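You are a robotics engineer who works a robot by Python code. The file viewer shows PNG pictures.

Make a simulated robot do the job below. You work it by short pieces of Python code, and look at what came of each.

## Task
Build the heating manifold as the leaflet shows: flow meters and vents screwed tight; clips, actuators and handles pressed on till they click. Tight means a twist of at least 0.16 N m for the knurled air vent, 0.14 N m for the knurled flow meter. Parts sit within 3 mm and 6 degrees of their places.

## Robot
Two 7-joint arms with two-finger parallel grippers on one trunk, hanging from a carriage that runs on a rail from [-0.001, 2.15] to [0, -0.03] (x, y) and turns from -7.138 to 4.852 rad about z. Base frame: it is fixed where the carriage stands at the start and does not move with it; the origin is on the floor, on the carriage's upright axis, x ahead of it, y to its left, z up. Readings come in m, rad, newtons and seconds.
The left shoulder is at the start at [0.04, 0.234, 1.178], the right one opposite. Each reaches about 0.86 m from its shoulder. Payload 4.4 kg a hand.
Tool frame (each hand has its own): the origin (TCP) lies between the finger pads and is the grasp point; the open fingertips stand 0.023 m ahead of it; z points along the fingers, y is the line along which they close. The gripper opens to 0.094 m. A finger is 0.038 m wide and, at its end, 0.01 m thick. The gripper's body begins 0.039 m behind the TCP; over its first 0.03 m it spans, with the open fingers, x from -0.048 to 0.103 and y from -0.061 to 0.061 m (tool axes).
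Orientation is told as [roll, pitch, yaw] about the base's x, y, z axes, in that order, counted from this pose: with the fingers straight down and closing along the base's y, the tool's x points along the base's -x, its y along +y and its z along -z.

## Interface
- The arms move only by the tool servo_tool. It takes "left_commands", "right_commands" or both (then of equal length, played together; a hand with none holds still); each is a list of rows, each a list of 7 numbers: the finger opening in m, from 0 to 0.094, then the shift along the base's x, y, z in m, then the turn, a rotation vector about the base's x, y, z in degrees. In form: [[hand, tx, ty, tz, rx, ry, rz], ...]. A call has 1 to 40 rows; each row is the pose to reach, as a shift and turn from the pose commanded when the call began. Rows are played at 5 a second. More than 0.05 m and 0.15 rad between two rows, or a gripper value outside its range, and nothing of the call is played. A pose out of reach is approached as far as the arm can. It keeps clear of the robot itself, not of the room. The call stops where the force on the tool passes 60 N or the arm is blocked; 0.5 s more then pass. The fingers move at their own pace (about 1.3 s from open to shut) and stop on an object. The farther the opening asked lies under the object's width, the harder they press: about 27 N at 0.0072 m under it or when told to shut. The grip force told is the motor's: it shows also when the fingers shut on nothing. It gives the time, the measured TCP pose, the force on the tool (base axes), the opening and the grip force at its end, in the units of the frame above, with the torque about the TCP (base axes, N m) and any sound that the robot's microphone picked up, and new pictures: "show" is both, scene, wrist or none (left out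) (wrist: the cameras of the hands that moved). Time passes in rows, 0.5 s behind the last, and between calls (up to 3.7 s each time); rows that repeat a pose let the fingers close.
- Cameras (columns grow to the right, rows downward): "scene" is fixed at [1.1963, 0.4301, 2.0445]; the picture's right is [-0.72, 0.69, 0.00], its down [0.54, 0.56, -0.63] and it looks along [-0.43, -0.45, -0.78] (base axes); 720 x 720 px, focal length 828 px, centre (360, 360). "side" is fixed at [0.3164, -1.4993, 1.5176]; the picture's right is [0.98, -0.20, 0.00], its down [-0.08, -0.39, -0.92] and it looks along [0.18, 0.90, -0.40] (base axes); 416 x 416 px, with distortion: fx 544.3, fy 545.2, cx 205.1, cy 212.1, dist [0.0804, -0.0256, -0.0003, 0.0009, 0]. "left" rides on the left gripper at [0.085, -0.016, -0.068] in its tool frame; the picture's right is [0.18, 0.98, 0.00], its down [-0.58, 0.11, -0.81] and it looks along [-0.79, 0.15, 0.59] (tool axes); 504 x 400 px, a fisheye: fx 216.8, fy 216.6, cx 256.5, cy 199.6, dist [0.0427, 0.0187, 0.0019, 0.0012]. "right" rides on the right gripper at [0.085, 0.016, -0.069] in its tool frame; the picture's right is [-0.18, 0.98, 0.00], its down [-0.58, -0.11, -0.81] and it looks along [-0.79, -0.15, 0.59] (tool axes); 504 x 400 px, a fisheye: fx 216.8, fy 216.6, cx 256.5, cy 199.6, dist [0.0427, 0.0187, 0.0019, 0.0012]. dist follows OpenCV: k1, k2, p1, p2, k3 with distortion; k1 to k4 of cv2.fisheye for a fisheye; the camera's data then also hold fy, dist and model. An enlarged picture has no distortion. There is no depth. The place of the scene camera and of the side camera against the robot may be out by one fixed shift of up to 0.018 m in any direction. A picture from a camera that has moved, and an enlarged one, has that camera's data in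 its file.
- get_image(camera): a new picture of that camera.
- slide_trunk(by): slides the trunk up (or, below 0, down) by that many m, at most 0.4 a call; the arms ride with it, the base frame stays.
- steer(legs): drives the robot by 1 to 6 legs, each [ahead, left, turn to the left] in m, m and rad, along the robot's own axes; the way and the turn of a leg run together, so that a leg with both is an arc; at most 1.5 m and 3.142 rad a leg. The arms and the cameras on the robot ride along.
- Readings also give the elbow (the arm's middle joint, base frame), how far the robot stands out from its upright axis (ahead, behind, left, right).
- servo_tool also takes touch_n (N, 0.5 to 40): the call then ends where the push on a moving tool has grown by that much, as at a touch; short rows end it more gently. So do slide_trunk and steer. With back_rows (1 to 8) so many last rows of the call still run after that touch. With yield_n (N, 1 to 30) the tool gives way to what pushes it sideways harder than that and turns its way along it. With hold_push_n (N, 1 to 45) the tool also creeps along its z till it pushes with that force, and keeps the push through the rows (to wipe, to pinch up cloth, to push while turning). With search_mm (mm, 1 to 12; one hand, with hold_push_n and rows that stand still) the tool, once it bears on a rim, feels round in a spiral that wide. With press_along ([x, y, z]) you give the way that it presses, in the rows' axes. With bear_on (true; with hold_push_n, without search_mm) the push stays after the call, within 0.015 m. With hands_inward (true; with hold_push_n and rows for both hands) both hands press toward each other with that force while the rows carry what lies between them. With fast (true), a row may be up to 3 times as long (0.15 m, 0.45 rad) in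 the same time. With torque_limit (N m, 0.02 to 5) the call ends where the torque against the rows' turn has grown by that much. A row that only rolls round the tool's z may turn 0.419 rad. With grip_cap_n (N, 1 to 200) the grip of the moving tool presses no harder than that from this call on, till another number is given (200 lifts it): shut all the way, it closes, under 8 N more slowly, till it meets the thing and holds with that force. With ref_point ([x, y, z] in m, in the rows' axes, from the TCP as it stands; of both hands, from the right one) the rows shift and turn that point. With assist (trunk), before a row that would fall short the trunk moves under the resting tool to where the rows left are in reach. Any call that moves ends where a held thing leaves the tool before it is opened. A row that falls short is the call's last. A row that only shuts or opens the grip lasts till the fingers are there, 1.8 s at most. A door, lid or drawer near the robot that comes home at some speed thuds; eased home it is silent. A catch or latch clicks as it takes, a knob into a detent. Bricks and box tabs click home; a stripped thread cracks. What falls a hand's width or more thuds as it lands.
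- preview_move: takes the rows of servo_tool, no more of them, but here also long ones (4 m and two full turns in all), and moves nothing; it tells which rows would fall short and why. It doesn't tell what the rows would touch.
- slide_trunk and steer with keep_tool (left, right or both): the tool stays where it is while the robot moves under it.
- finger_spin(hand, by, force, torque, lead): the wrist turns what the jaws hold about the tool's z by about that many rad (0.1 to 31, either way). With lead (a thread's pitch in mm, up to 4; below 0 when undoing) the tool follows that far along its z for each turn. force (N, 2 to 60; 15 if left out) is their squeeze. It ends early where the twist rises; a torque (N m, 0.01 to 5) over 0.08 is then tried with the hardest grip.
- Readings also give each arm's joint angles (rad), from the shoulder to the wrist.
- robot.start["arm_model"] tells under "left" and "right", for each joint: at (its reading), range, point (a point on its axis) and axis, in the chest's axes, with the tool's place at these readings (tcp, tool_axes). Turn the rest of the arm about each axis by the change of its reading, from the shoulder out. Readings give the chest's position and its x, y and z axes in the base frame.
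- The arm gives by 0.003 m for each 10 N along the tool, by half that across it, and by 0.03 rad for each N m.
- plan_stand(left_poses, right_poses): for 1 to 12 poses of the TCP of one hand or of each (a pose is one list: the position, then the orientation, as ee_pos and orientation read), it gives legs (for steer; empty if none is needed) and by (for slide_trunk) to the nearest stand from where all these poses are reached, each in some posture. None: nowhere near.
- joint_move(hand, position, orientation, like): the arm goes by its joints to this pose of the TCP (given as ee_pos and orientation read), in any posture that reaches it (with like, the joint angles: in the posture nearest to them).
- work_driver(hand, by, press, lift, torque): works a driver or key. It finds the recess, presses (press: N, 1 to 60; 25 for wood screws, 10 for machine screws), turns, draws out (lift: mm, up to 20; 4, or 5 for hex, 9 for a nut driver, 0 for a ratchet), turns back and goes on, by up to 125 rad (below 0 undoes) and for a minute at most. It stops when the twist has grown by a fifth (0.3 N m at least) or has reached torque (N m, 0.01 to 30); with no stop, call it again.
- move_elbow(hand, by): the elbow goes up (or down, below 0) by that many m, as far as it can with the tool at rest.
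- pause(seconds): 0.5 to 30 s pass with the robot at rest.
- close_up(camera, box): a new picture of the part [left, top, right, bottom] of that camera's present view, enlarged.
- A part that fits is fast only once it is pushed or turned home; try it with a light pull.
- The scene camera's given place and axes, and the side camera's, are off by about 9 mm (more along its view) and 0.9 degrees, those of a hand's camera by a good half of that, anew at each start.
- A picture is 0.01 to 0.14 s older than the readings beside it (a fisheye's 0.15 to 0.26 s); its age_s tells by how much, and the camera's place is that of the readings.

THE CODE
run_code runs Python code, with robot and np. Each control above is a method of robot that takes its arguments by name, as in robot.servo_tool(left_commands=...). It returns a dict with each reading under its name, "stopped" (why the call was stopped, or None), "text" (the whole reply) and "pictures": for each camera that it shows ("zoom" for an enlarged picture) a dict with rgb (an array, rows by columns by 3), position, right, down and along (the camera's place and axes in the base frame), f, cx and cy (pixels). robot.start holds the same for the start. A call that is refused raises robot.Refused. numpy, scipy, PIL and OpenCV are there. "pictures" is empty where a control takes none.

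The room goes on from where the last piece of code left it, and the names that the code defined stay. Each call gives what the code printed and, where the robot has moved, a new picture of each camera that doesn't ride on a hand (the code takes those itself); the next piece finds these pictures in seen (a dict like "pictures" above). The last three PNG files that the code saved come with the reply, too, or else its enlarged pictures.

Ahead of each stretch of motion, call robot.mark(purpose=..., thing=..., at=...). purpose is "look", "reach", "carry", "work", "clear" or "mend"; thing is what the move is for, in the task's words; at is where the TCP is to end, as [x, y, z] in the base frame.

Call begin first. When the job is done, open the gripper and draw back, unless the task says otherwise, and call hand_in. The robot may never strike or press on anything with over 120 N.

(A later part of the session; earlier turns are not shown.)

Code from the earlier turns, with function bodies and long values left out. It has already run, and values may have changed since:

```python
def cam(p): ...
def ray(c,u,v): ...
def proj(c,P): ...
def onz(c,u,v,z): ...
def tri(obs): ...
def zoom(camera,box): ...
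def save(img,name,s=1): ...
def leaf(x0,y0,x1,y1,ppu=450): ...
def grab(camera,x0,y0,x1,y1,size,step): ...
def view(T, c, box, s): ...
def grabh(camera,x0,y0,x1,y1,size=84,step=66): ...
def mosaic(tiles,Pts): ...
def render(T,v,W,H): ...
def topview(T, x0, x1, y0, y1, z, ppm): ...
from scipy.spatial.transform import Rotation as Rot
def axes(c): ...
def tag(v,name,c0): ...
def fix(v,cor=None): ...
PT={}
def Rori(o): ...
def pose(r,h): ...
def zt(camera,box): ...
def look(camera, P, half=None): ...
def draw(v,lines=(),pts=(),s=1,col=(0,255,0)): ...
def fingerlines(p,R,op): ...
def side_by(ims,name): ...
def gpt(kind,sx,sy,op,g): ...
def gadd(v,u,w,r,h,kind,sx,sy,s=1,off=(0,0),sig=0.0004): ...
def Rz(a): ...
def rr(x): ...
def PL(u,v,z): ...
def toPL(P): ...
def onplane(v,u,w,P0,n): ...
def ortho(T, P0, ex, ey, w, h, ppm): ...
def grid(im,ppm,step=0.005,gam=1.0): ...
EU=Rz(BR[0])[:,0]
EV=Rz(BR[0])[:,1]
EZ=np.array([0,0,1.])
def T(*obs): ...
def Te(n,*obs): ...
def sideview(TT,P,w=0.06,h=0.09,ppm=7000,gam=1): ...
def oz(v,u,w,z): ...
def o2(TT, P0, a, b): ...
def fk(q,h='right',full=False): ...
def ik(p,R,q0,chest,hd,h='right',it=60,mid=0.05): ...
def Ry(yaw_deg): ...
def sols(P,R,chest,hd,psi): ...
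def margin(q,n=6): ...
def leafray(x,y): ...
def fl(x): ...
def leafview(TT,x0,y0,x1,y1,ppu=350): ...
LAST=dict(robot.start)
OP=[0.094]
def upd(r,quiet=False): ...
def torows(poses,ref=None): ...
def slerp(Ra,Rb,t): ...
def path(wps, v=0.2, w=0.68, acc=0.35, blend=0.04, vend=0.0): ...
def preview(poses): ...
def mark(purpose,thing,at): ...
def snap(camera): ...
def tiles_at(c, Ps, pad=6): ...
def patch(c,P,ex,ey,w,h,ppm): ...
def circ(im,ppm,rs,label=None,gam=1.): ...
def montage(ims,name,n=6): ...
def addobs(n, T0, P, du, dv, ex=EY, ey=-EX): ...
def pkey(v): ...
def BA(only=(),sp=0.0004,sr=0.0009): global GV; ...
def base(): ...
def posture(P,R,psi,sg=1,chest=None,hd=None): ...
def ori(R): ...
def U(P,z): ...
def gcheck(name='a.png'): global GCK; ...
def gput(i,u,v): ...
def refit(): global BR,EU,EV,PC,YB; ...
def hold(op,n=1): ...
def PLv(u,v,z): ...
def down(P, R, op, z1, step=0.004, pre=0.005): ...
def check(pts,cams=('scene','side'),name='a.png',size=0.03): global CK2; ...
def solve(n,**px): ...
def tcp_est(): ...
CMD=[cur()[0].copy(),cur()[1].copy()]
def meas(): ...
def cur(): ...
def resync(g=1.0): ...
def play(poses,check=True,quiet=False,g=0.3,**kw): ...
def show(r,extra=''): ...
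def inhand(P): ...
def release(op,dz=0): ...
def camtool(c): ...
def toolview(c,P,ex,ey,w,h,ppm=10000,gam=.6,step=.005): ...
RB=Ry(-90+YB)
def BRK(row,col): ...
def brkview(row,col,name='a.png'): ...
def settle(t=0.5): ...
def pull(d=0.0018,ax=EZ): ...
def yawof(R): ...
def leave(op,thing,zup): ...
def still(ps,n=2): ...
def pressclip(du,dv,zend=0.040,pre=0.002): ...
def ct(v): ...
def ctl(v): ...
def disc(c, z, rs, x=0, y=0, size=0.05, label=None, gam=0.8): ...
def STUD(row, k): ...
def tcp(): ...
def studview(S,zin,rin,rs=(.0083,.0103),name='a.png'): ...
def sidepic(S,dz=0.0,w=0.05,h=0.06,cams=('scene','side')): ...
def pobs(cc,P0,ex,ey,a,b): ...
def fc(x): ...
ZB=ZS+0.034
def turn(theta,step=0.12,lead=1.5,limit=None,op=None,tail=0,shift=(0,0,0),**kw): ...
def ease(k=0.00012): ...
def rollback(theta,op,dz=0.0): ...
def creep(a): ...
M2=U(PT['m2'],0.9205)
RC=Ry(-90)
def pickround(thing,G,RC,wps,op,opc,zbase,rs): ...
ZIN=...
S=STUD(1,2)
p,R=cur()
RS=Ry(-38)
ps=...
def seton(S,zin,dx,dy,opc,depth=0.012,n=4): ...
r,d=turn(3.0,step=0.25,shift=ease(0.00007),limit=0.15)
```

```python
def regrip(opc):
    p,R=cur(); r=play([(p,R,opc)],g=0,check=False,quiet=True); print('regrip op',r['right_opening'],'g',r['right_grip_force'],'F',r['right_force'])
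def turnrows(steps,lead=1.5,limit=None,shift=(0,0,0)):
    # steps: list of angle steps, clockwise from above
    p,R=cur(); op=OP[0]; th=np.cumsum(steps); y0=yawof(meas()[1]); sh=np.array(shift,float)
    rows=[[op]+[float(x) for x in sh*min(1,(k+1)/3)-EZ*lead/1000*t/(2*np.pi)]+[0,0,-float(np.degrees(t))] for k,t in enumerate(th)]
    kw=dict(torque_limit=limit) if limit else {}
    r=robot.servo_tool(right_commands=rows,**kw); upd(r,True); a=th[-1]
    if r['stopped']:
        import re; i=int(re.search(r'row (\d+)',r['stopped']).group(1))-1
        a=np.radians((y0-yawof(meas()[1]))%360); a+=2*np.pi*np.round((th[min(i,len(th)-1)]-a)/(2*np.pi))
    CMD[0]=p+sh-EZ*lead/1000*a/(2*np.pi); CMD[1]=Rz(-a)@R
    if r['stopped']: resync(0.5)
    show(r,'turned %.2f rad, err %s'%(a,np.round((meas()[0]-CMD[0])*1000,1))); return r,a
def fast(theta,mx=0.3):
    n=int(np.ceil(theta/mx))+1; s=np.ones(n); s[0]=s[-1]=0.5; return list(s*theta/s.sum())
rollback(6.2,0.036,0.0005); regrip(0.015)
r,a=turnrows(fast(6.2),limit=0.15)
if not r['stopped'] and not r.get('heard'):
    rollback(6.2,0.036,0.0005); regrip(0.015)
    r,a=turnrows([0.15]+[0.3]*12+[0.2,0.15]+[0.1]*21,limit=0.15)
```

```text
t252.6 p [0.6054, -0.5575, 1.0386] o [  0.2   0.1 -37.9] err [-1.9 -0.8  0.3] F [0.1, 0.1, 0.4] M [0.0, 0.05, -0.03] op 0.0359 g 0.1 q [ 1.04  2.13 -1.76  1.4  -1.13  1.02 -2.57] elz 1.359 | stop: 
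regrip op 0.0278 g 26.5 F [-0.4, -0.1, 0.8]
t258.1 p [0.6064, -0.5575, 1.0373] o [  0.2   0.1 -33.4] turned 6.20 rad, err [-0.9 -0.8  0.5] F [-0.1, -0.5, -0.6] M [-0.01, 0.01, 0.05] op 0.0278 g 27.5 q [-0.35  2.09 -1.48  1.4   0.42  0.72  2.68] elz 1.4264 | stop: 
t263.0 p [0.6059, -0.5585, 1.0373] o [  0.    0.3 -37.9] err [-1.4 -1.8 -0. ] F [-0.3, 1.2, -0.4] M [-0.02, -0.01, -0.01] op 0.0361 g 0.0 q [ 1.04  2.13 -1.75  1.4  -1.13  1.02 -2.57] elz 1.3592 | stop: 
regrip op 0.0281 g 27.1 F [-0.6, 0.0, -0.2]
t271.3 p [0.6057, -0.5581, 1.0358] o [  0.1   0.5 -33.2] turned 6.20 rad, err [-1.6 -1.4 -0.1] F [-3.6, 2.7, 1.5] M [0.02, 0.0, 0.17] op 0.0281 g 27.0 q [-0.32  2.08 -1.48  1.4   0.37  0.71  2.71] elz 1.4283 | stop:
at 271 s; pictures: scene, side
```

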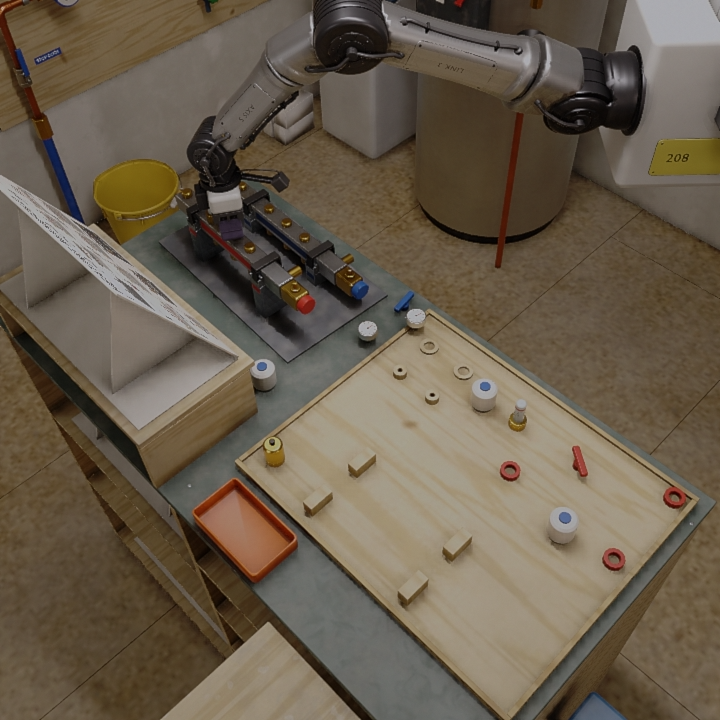

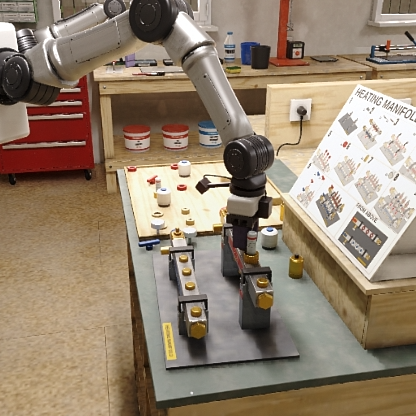

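```python
def tighten(target):
    m=LAST['right_wrist_torque'][2]
    for k in range(4):
        a=float(np.clip((target+0.02-max(m,0.12))/0.8,0.04,0.14)); n=int(np.ceil(a/0.03))
        r,_=turnrows([a/n]*n); m=r['right_wrist_torque'][2]
        if m>=target or r.get('heard'): break
    return m
m=tighten(0.21)
```

```text
t272.0 p [0.6058, -0.5581, 1.0358] o [  0.    0.5 -36.9] turned 0.07 rad, err [-1.5 -1.4 -0. ] F [-2.3, 3.3, 1.1] M [0.03, 0.02, 0.18] op 0.0281 g 27.3 q [-0.34  2.08 -1.47  1.4   0.39  0.72  2.76] elz 1.4256 | stop: 
t273.1 p [0.6057, -0.558, 1.0358] o [  0.    0.1 -40.7] turned 0.06 rad, err [-1.6 -1.3 -0. ] F [-1.8, 0.8, 1.8] M [0.04, -0.02, 0.11] op 0.0281 g 26.9 q [-0.37  2.09 -1.47  1.4   0.43  0.72  2.79] elz 1.4267 | stop: 
t274.5 p [0.6058, -0.558, 1.0357] o [  0.    0.4 -48.6] turned 0.14 rad, err [-1.5 -1.3 -0.1] F [-2.7, 2.9, 0.9] M [0.0, 0.02, 0.22] op 0.0281 g 27.0 q [-0.52  2.09 -1.44  1.4   0.6   0.77  2.82] elz 1.4192 | stop:
at 274 s; pictures: scene, side
```

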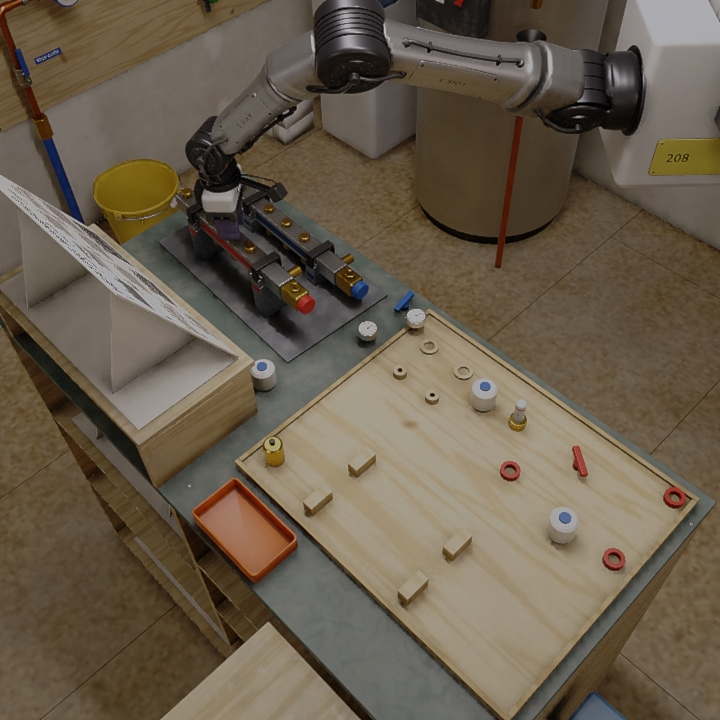

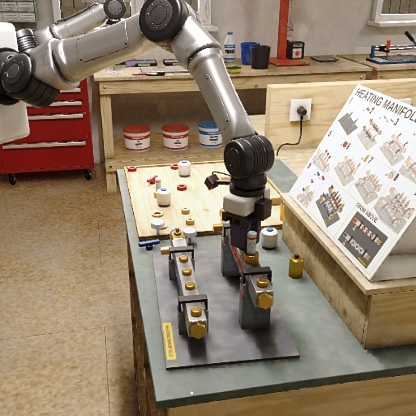

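```python
r=settle(); print(r['right_wrist_torque']); assert r['right_wrist_torque'][2]>0.175
resync(0.7)
p,R=leave(0.040,'flow meter',1.11)
def unwind(p,R,ang,zup,op,toward=None,frac=0.0):
    # rise clear, then turn back by ang (rad, counter-clockwise from above) in fast roll rows
    ps=path([(U(p,zup),R,op)],v=0.15); r=play(ps,quiet=True)
    return rollback(ang,op)
M3=U(PT['m3'],0.9205)
y=yawof(R); print(y)
# total unwinding to yaw -90: from y-360 back to -90
tot=-90-(y-360); print(tot)
wp=[(U(p,1.11),R,.044,.012)]
for f,P in ((0.33,PL(0.045,0.08,1.11)),(0.62,[0.60,-0.30,1.10])):
    wp.append((np.array(P),Rz(np.radians(tot*f))@R,.046,.03))
ps=path(wp,v=0.2,w=0.72); print(len(ps),preview(ps))
wp2=wp+[([0.57,-0.12,1.07],Rz(np.radians(tot*0.85))@R,.046,.03),(U(M3,1.01),Ry(-90),.046,.025),(M3,Ry(-90),.046)]
print(len(path(wp2,v=0.2,w=0.72)))
```

```text
[0.04, 0.04, 0.22]
-48.72199447995923
318.7219944799592
30 right hand would fall short: row 26, 27, 28, 29, 30 (row 26: joint 2, 7 at its end (1 is at the shoulder); short by 0.009 m and 3.281 rad; another posture of the arm reaches the last pose; with assist the robot looks for a place from which the rows are in reach)
46
at 276 s; pictures: scene, side
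```

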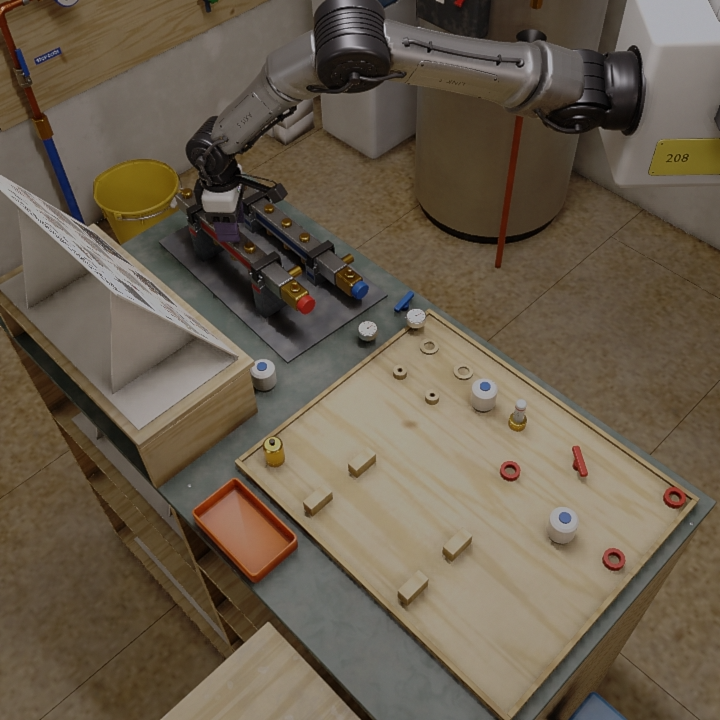

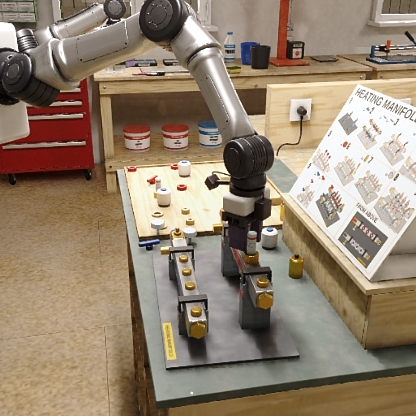

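```python
def torows(poses,ref=None):
    p0,R0=ref or cur(); out=[]; prev=np.zeros(3)
    for p,R,op in poses:
        v=Rot.from_matrix(R@R0.T).as_rotvec(); n=np.linalg.norm(v)
        if n>1e-6:
            cands=[v+k*2*np.pi*v/n for k in(-1,0,1)]; v=min(cands,key=lambda a:np.linalg.norm(a-prev))
        prev=v; out.append([float(np.clip(op,0,0.094))]+[float(x) for x in (np.array(p)-p0)]+[float(x) for x in np.degrees(v)])
    return out
def flat(R): return Ry(yawof(R))
R=flat(R); CMD[1]=R
wp=[(U(p,1.115),R,.044,.010)]
for f,P in ((0.3,PL(0.055,0.02,1.115)),(0.6,PL(0.05,0.08,1.11)),(0.88,[0.60,-0.30,1.10])):
    wp.append((np.array(P),Rz(np.radians(tot*f))@R,.046,.03))
wp+=[([0.56,-0.12,1.07],Ry(-90),.046,.06),(U(M3,1.01),Ry(-90),.046,.025)]
ps=path(wp+[(M3,Ry(-90),.046)],v=0.2,w=1.4); print(len(ps),preview(ps))
```

```text
34 every row is in reach
at 276 s; pictures: scene, side
```

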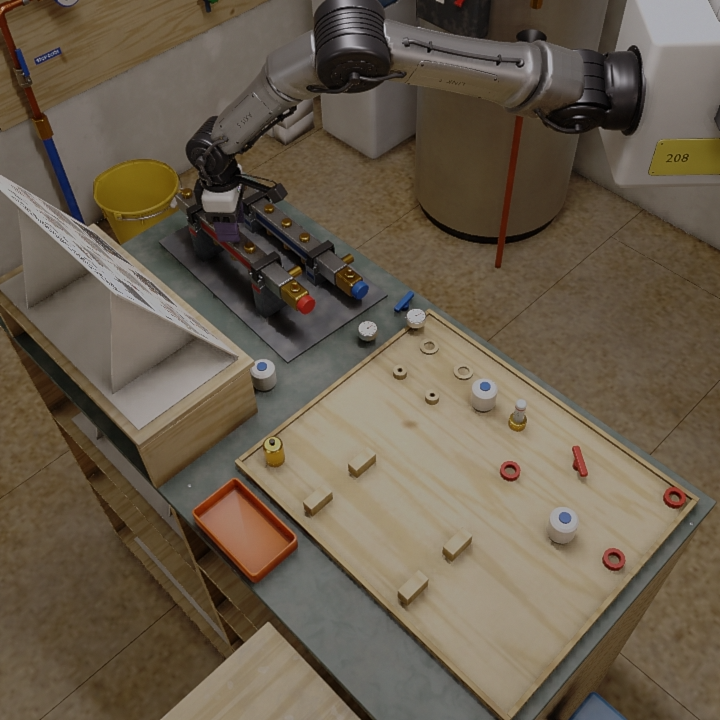

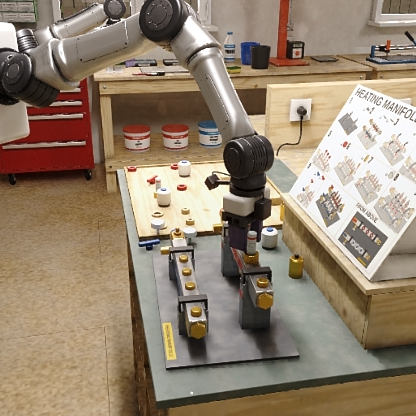

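```python
mark('reach','flow meter',M3)
ps=path(wp,v=0.2,w=1.4,vend=0.05); r=play(ps,fast=True); print(r['right_elbow'])
ZIN=pickround('flow meter',M3,Ry(-90),[],.046,.015,0.8872,[.0143])
assert 0.026<LAST['right_opening']<0.030
S=STUD(1,3); p,R=cur(); RS=Ry(-25)
mark('carry','flow meter',S+EZ*(ZIN-0.007))
ps=path([(U(p,1.03),R,.015,.04),([0.57,-0.26,1.095],Ry(-50),.015,.1),(U(S,1.095),RS,.015,.02),(S+EZ*(ZIN+0.018)+EV*0.0006+EU*0.0003,RS,.015)])
r=play(still(ps)); studview(S,ZIN,[.0143])
```

```text
t282.7 p [0.5, 0.0293, 1.0098] o [  0.1   0.2 -90.5] err [-0.1  0.2 -0.2] [ 0.2 -0.1 -0.5] F [0.8, -1.0, -0.2] M [0.03, 0.04, 0.02] op 0.0457 g 0.1 q [-0.92  2.33  0.33  2.2  -1.62  0.74  0.36] elz 1.4144 | stop: 
[0.5458, -0.1865, 1.4144]
t285.3 p [0.5006, 0.0278, 0.9215] o [  0.1   0.2 -90.5] err [ 0.5 -1.3  1. ] [ 0.2 -0.1 -0.5] F [0.0, -0.3, 0.7] M [-0.01, 0.02, 0.01] op 0.0277 g 27.3 q [-1.17  2.47  0.27  2.08 -1.85  0.52  0.58] elz 1.3676 | stop: 
    >> {'left_mean force': [0.08, 0.56, -0.32], 'right_mean force': [-0.03, -0.22, -0.07]}
zin 34.3 elbow [0.5551, -0.118, 1.3676]
t290.0 p [0.6108, -0.5049, 1.0668] o [  0.2  -0.3 -25.5] err [ 1.3 -1.3  0.4] [ 0.1 -0.4 -0.5] F [0.0, 0.4, -0.7] M [0.02, -0.02, 0.03] op 0.0277 g 26.9 q [ 0.75  2.17 -1.57  1.58 -1.03  0.92 -2.68] elz 1.4147 | stop: 
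    >> {'left_mean force': [0.43, -0.13, -0.24], 'right_mean force': [-0.21, -0.16, -0.72]}
tcp [  60.7   44.5 1066.5] target [  60.    44.6 1014.1] dz 52.4
scene right is (u,v) -0.87 0.49
side right is (u,v) 0.98 -0.22
at 290 s; pictures: scene, side, b.png, a.png
```

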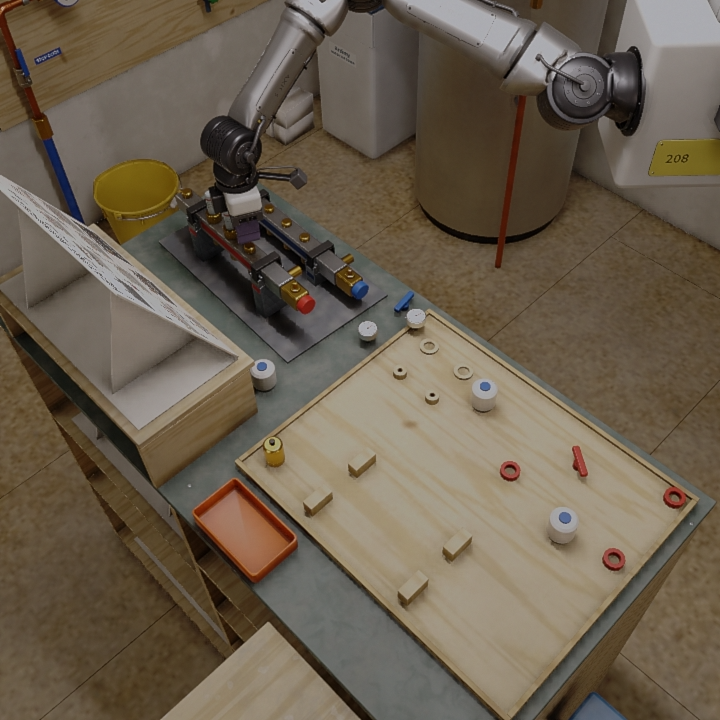

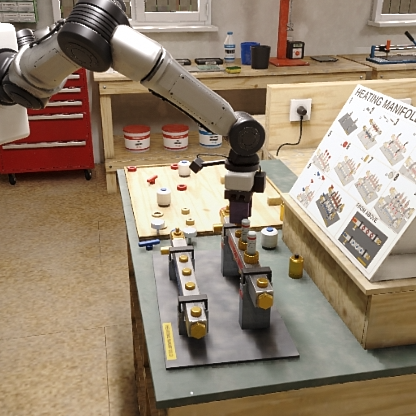

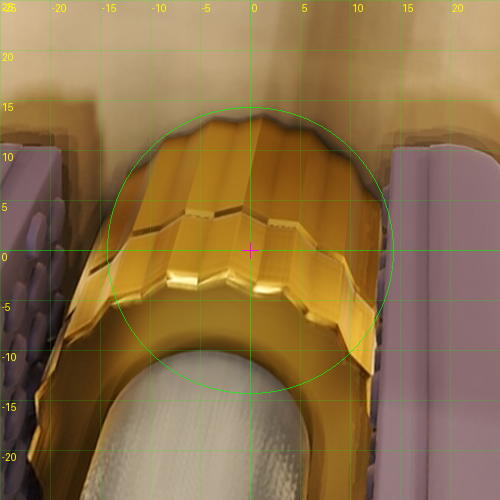

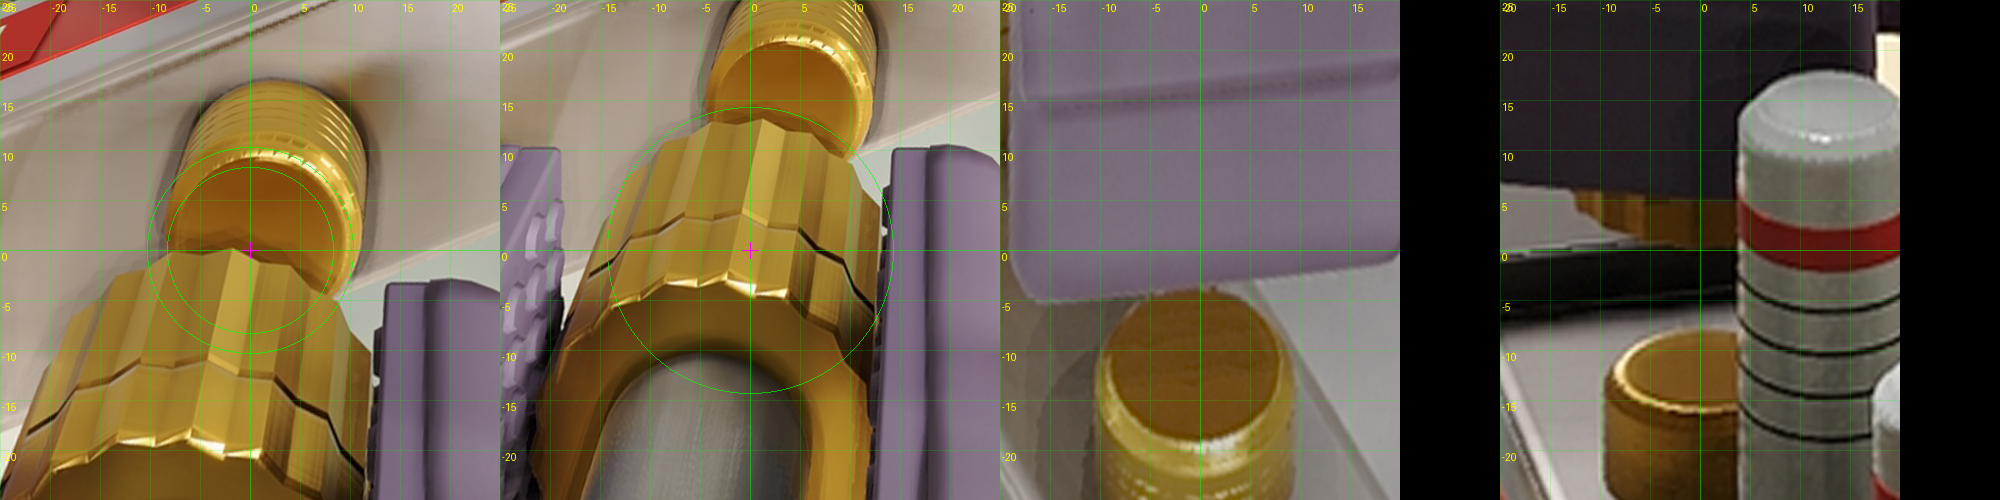

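```python
d=seton(S,ZIN,1.7,1.8,0.015)
assert 5<d<9.5
mark('work','flow meter',cur()[0]-EZ*0.0045)
r,a=turnrows(fast(6.25,0.27),limit=0.15,shift=(0,0,-0.0008)); assert not r['stopped'] and not r.get('heard')
assert meas()[0][2]-0.023>ZB+0.0095
rollback(6.25,0.036,0.0007); regrip(0.015)
r,a=turnrows(fast(6.3),limit=0.15); assert not r['stopped'] and not r.get('heard')
assert meas()[0][2]-0.023>ZB+0.0095
rollback(6.3,0.036,0.0007); regrip(0.015)
r,a=turnrows([0.15]+[0.3]*14+[0.2,0.15]+[0.1]*16,limit=0.15)
```

```text
t292.3 p [0.6084, -0.5027, 1.04] o [  0.2  -0.3 -25.5] err [-0.7 -1.1  0. ] [ 0.  -0.3 -0.3] F [0.1, 0.4, 0.1] M [-0.03, -0.03, 0.01] op 0.0277 g 26.5 q [ 0.76  2.13 -1.62  1.57 -1.04  0.86 -2.67] elz 1.4039 | stop: stopped in row 9 (right hand): the force on the tool changed by as much as was asked; the commanded pose now l
bottom below stud top 8.4 [6.283, -0.349]
t297.7 p [0.6103, -0.5036, 1.0387] o [  0.2  -0.3 -23.9] turned 6.25 rad, err [ 1.2 -2.   1. ] F [-1.1, 1.2, 3.5] M [0.02, 0.03, 0.01] op 0.0277 g 27.0 q [-0.72  2.23 -1.33  1.57  0.83  0.74  2.28] elz 1.4305 | stop: 
t302.9 p [0.6086, -0.5043, 1.0403] o [  0.2  -0.6 -25.3] err [-0.5 -2.7  1.9] F [-0.6, -1.0, -0.2] M [0.01, 0.0, -0.01] op 0.036 g 0.2 q [ 0.78  2.13 -1.63  1.58 -1.06  0.86 -2.66] elz 1.4006 | stop: 
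regrip op 0.0282 g 27.1 F [-0.3, 0.9, -0.6]
t308.5 p [0.6089, -0.5023, 1.0372] o [  0.1  -0.4 -26.4] turned 6.30 rad, err [-0.2 -0.7  0.3] F [-0.4, -0.6, 0.3] M [0.03, 0.04, 0.05] op 0.0282 g 27.1 q [-0.7   2.22 -1.32  1.57  0.81  0.72  2.33] elz 1.4274 | stop: 
t313.3 p [0.6084, -0.5031, 1.0379] o [  0.1  -0.4 -25.2] err [-0.7 -1.5  0.3] F [0.1, 0.3, 0.3] M [0.0, 0.0, 0.04] op 0.0359 g 0.1 q [ 0.78  2.13 -1.63  1.57 -1.06  0.86 -2.67] elz 1.3962 | stop: 
regrip op 0.0276 g 26.8 F [-0.3, -0.2, 0.2]
t321.0 p [0.6097, -0.5023, 1.0377] o [  0.2  -0.1 -13.5] turned 6.08 rad, err [ 0.3 -0.3  0.8] F [0.0, 0.9, 0.0] M [-0.03, 0.0, -0.2] op 0.0276 g 27.1 q [-0.65  2.21 -1.33  1.57  0.75  0.7   2.15] elz 1.4333 | stop: stopped in row 32 (right hand): the torque grew by the amount asked; the commanded pose is now the measured on
at 321 s; pictures: scene, side
```

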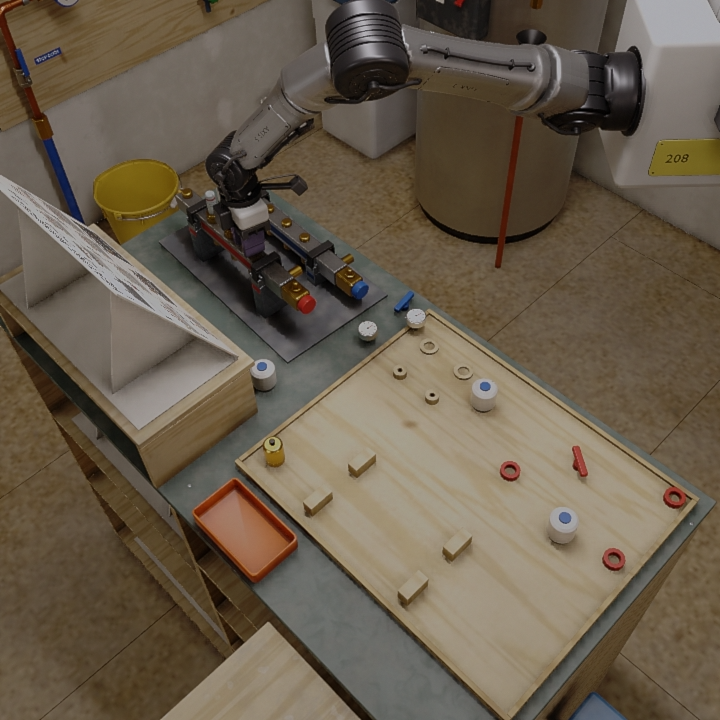

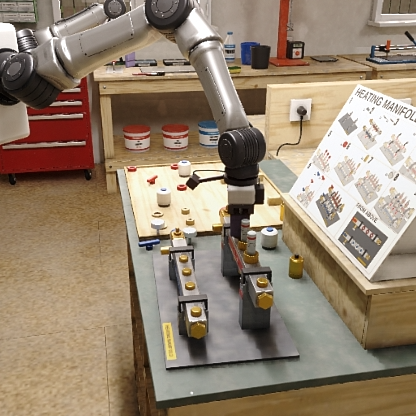

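```python
r,_=turnrows([0.03]*7); m=r['right_wrist_torque'][2]
if m<0.21: m=tighten(0.21)
r=settle(); print(r['right_wrist_torque'])
```

```text
t322.8 p [0.6101, -0.5025, 1.0376] o [  0.1  -0.4 -24.8] turned 0.21 rad, err [ 0.7 -0.5  0.7] F [0.2, -0.6, -0.2] M [0.0, 0.02, 0.24] op 0.0275 g 26.6 q [-0.7   2.22 -1.32  1.57  0.8   0.72  2.31] elz 1.4279 | stop: 
[-0.04, 0.0, 0.28]
at 323 s; pictures: scene, side
```

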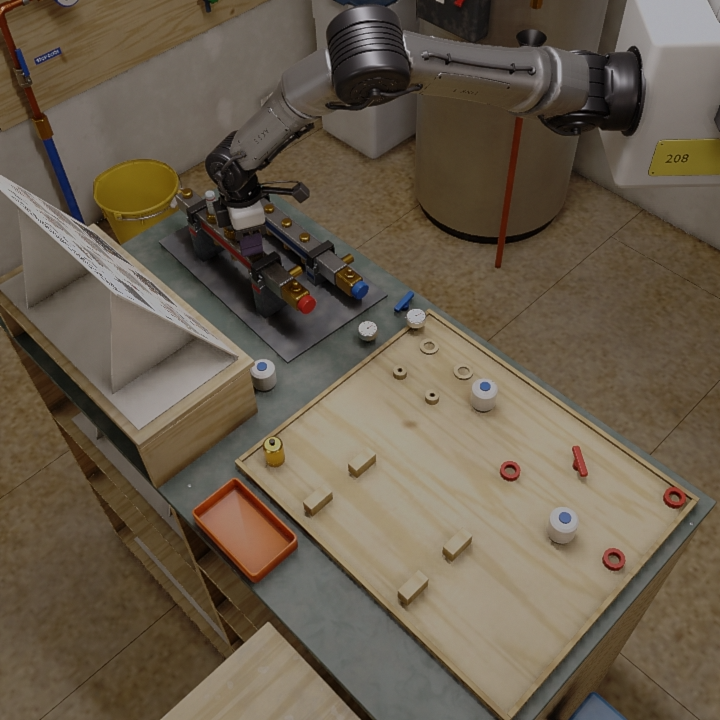

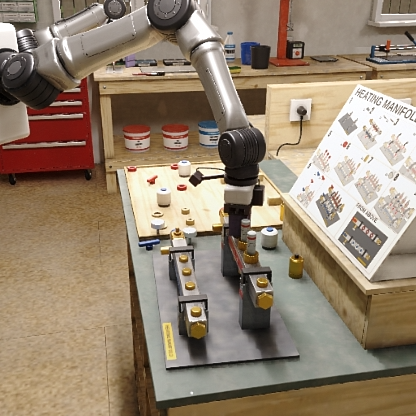

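```python
resync(0.7)
p,R=leave(0.040,'flow meter',1.125); R=flat(R)
r=play(path([(U(p,1.125),R,.046)],v=0.16))
def jpath(qT,n=11):
    q0=np.array(LAST['right_joint angles']); ch,hd=base(); out=[]
    for t in np.linspace(0,1,n):
        p,R,pts,_=fk(q0+(qT-q0)*t,full=True); P=ch+Rz(hd)@p; RR=Rz(hd)@R
        low=min((P+RR@np.array(a))[2] for a in[(.02,.035,.023),(.02,-.035,.023),(-.02,.035,.023),(-.02,-.035,.023),(.103,.016,-.05)])
        print(np.round(P,3),'z',np.round(RR[:,2],2),'low',round(low,3),'el',np.round(ch+Rz(hd)@pts[3],2))
for H0,yw,psi in (([0.58,-0.25,1.12],-90,75),([0.58,0.08,1.08],-90,75)):
    m,qT,err,el=posture(np.array(H0),Ry(yw),psi); print(H0,m,np.round(qT,2)); jpath(qT)
```

```text
t326.5 p [0.6084, -0.5036, 1.1248] o [  0.1   0.3 -25.2] err [-1.5 -1.3 -0.2] [ 0.2  0.2 -0.2] F [1.1, -0.4, 0.1] M [-0.01, 0.01, -0.01] op 0.046 g 0.0 q [-0.63  2.37 -1.48  1.59  0.76  0.89  2.35] elz 1.4779 | stop: 
[0.58, -0.25, 1.12] 0.3798711334827381 [ 0.9   2.04 -1.15  2.13 -1.43  1.26 -0.64]
[ 0.609 -0.503  1.125] z [-0.  0. -1.] low 1.102 el [ 0.5  -0.26  1.47]
[ 0.578 -0.474  1.104] z [-0.11  0.15 -0.98] low 1.074 el [ 0.48 -0.29  1.49]
[ 0.552 -0.441  1.088] z [-0.23  0.27 -0.93] low 1.053 el [ 0.46 -0.32  1.49]
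[ 0.531 -0.41   1.078] z [-0.34  0.34 -0.88] low 1.04 el [ 0.44 -0.35  1.49]
[ 0.516 -0.381  1.072] z [-0.43  0.36 -0.83] low 1.031 el [ 0.43 -0.38  1.48]
[ 0.507 -0.355  1.07 ] z [-0.5   0.33 -0.8 ] low 1.031 el [ 0.41 -0.4   1.47]
[ 0.505 -0.333  1.069] z [-0.53  0.26 -0.81] low 1.038 el [ 0.4  -0.42  1.46]
[ 0.513 -0.312  1.072] z [-0.49  0.17 -0.85] low 1.036 el [ 0.39 -0.44  1.44]
[ 0.528 -0.292  1.079] z [-0.39  0.09 -0.91] low 1.042 el [ 0.38 -0.46  1.42]
[ 0.552 -0.272  1.094] z [-0.23  0.03 -0.97] low 1.063 el [ 0.37 -0.47  1.4 ]
[ 0.58 -0.25  1.12] z [ 0. -0. -1.] low 1.097 el [ 0.37 -0.48  1.38]
[0.58, 0.08, 1.08] 0.5173585009256338 [ 1.86  1.05 -2.05  1.91 -1.51  1.31  0.04]
[ 0.609 -0.503  1.125] z [-0.  0. -1.] low 1.102 el [ 0.5  -0.26  1.47]
[ 0.549 -0.501  1.077] z [-0.12  0.22 -0.97] low 1.045 el [ 0.47 -0.33  1.47]
[ 0.501 -0.469  1.022] z [-0.25  0.41 -0.88] low 0.983 el [ 0.45 -0.39  1.44]
[ 0.468 -0.415  0.972] z [-0.39  0.55 -0.74] low 0.931 el [ 0.44 -0.43  1.39]
[ 0.45  -0.346  0.934] z [-0.54  0.59 -0.6 ] low 0.888 el [ 0.44 -0.44  1.34]
[ 0.445 -0.271  0.912] z [-0.69  0.52 -0.5 ] low 0.868 el [ 0.45 -0.44  1.29]
[ 0.453 -0.196  0.907] z [-0.78  0.38 -0.5 ] low 0.849 el [ 0.47 -0.42  1.25]
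[ 0.474 -0.123  0.918] z [-0.77  0.2  -0.6 ] low 0.865 el [ 0.5  -0.38  1.24]
[ 0.505 -0.052  0.947] z [-0.64  0.05 -0.77] low 0.906 el [ 0.53 -0.33  1.24]
[0.543 0.017 1.   ] z [-0.37 -0.02 -0.93] low 0.964 el [ 0.55 -0.28  1.27]
[0.58 0.08 1.08] z [ 0. -0. -1.] low 1.057 el [ 0.56 -0.24  1.32]
at 326 s; pictures: scene, side
```

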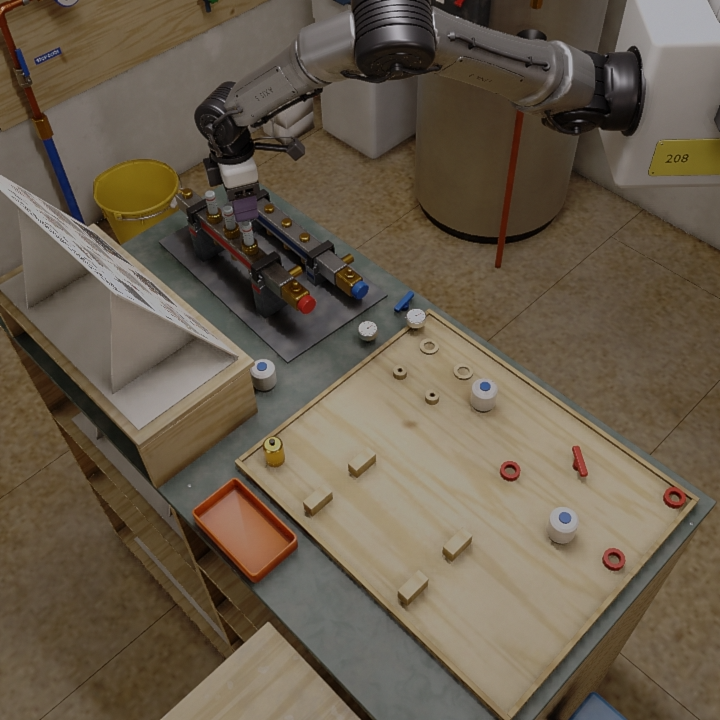

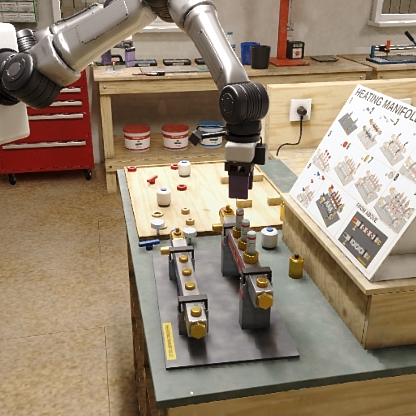

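```python
def unwindto(p,R,Pend,yend,op,mids=None):
    y=yawof(R); tot=(yend-y)%360; n=int(np.ceil(tot/100)); wp=[]
    for k in range(1,n+1):
        f=k/n; wp.append((p+(np.array(Pend)-p)*f**1.5,Rz(np.radians(tot*f))@R,op,.03))
    return wp
R1=U(PT['r1'],0.8872+0.0025+0.023)
mark('reach','ring',R1)
p,R=cur(); R=flat(R); CMD[1]=R
ps=path(unwindto(p,R,[0.60,-0.33,1.11],-90,.048),v=0.2,w=1.5); print(len(ps))
r=play(ps,fast=True); print(r['right_elbow'])
dz=1.29-r['right_elbow'][2]
r=robot.move_elbow(hand='right',by=float(dz)); upd(r,True); show(r); print(r['right_elbow'],meas()[0]-CMD[0])
```

```text
21
t331.0 p [0.5992, -0.3285, 1.1089] o [  0.1  -0.1 -89.9] err [-0.8  1.5 -1.1] [-0.1 -0.1  0.1] F [-0.3, -0.5, -0.1] M [-0.02, -0.03, 0.01] op 0.0477 g 0.0 q [ 0.3   2.28 -1.1   1.98 -1.03  0.77 -1.1 ] elz 1.4943 | stop: 
[0.3757, -0.4137, 1.4943]
t333.6 p [0.5987, -0.3294, 1.1088] o [  0.1   0.1 -90.1]  F [-0.4, -0.5, -0.2] M [0.01, -0.03, -0.03] op 0.0477 g 0.1 q [ 1.49  2.08 -1.55  1.98 -1.56  1.5  -0.87] elz 1.2926 | stop: 
[0.3307, -0.5118, 1.2926] [-0.00106  0.00015 -0.00087]
at 334 s; pictures: scene, side
```

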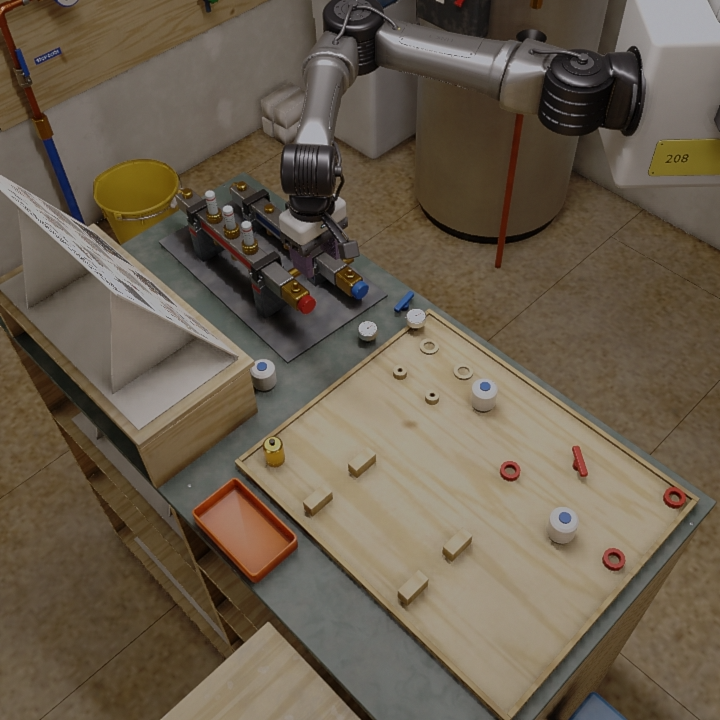

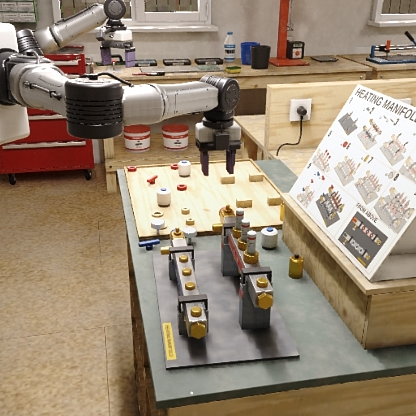

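```python
ZT=ZB+0.062
check({'m%d'%k:(U(STUD(1,k),ZT),[.006,.0083]) for k in(1,2,3)},name='c.png')
ZIN=pickround('ring',R1,Ry(-90),[([0.585,-0.12,1.07],Ry(-90),.048,.08),(U(R1,0.98),Ry(-90),.048,.035)],.048,.018,0.8872,[.0155])
assert 0.028<LAST['right_opening']<0.033
S=U(STUD(1,1),ZT); p,R=cur()
mark('carry','ring',U(S,ZB+0.018+ZIN))
ps=path([(U(p,1.03),R,.018,.05),([0.58,-0.30,1.125],RB,.018,.1),(U(S,ZT+ZIN+0.035),RB,.018,.015),(S+EZ*(ZIN+0.018)+EV*0.0006+EU*0.0005,RB,.018)])
r=play(still(ps)); studview(S,ZIN-0.012,[.0155,.0093],rs=(.006,.0083))
```

```text
t338.3 p [0.5801, 0.0796, 0.9127] o [  0.1   0.1 -90.1] err [-0.2  0.1  0. ] [ 0.1 -0.1 -0.1] F [0.1, -0.5, 0.1] M [-0.01, 0.0, 0.03] op 0.0305 g 26.8 q [ 1.25  1.01 -1.72  1.75 -1.83  1.2   0.03] elz 1.2025 | stop: 
    >> {'left_mean force': [-0.22, -0.07, 0.02], 'right_mean force': [-0.24, 0.37, -0.07]}
zin 25.3 elbow [0.559, -0.2189, 1.2025]
t343.6 p [0.6048, -0.6141, 1.1086] o [ -0.1   0.  -93.3] err [ 1.1 -0.7  0.1] [ 0.   0.1 -0.1] F [-0.1, -0.5, 0.5] M [-0.02, 0.01, -0.01] op 0.0305 g 26.7 q [ 1.54  2.19 -1.6   1.23 -1.54  1.53 -1.69] elz 1.281 | stop: 
    >> {'left_mean force': [0.13, -0.39, -0.4], 'right_mean force': [0.45, 0.4, 0.18]}
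tcp [  61.4  -65.5 1108.5] target [  60.   -65.4 1065.1] dz 43.3
scene right is (u,v) -0.89 0.45
side right is (u,v) 0.97 -0.24
at 344 s; pictures: scene, side, c.png, b.png, a.png
```

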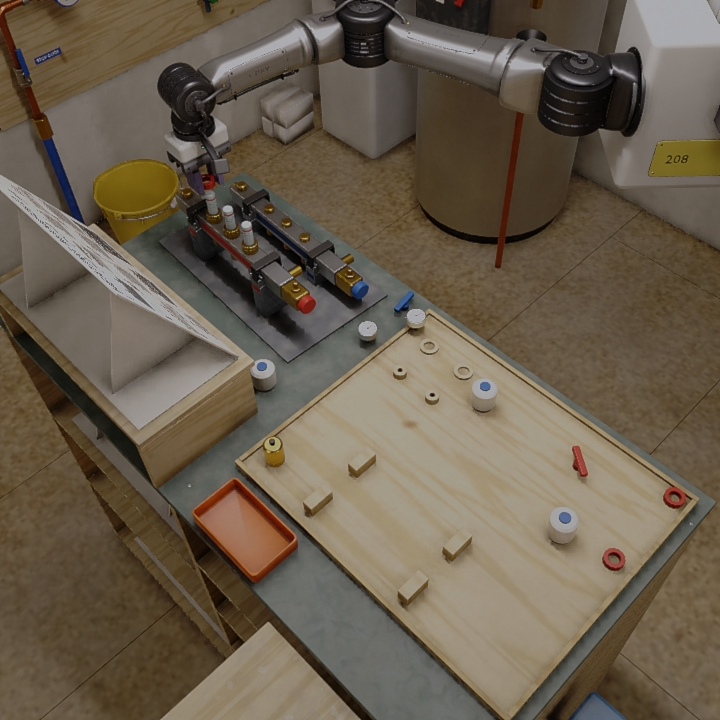

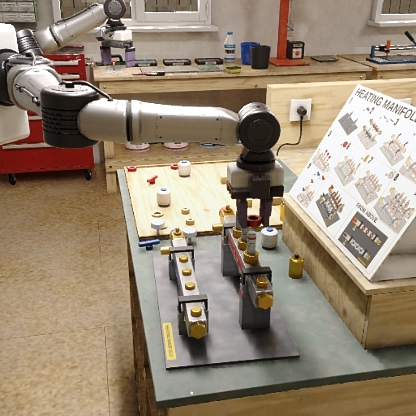

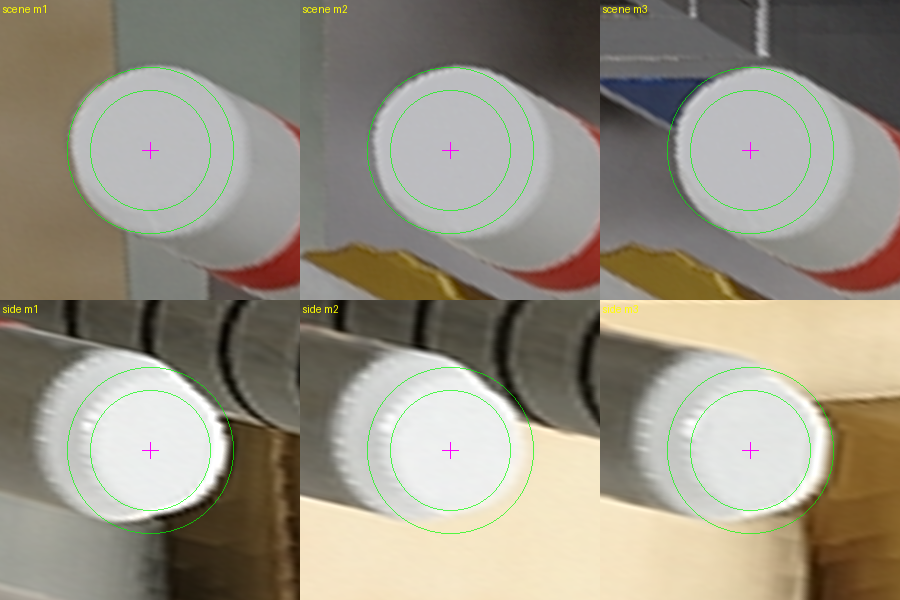

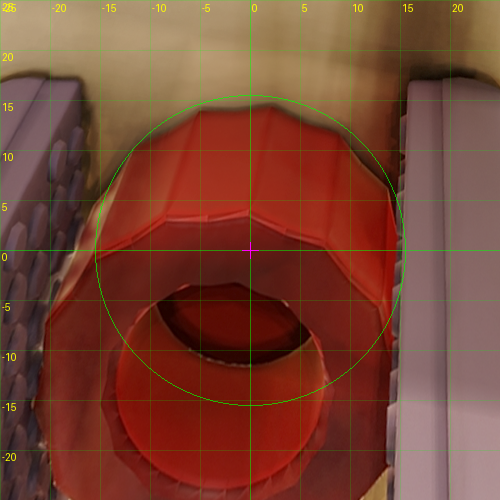

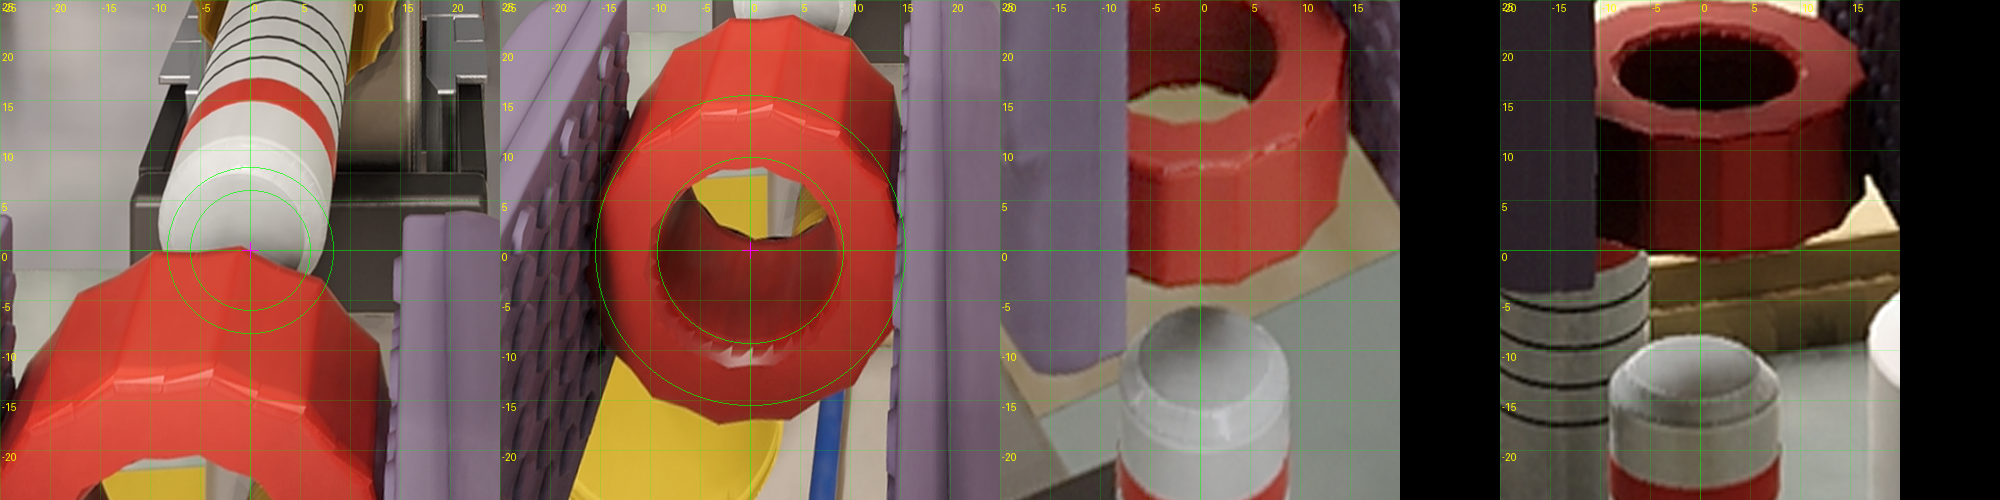

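```python
def slidering(dx,dy):
    p,R=cur(); P1=p+R[:,0]*dx/1000+R[:,1]*dy/1000
    r=play(down(P1,R,0.018,ZB+0.018+ZIN-0.004,step=0.005,pre=0.002),touch_n=6)
    d=(meas()[0][2]-ZIN-ZB)*1000; print('ring bottom above bar',round(d,1)); return d
d=slidering(0.5,-0.8)
montage(sidepic(U(S,ZB+0.02),0,0.05,0.06),'a.png')
```

```text
t347.1 p [0.6044, -0.6119, 1.0456] o [ -0.1   0.  -93.3] err [1.2 1.2 0. ] [ 0.   0.1 -0.1] F [-0.2, 0.0, 0.2] M [0.01, 0.01, 0.01] op 0.0305 g 27.0 q [ 1.64  2.18 -1.78  1.21 -1.55  1.41 -1.69] elz 1.2588 | stop: stopped in row 14 (right hand): the force on the tool changed by as much as was asked; the commanded pose now 
ring bottom above bar 17.1
at 347 s; pictures: scene, side, a.png
```

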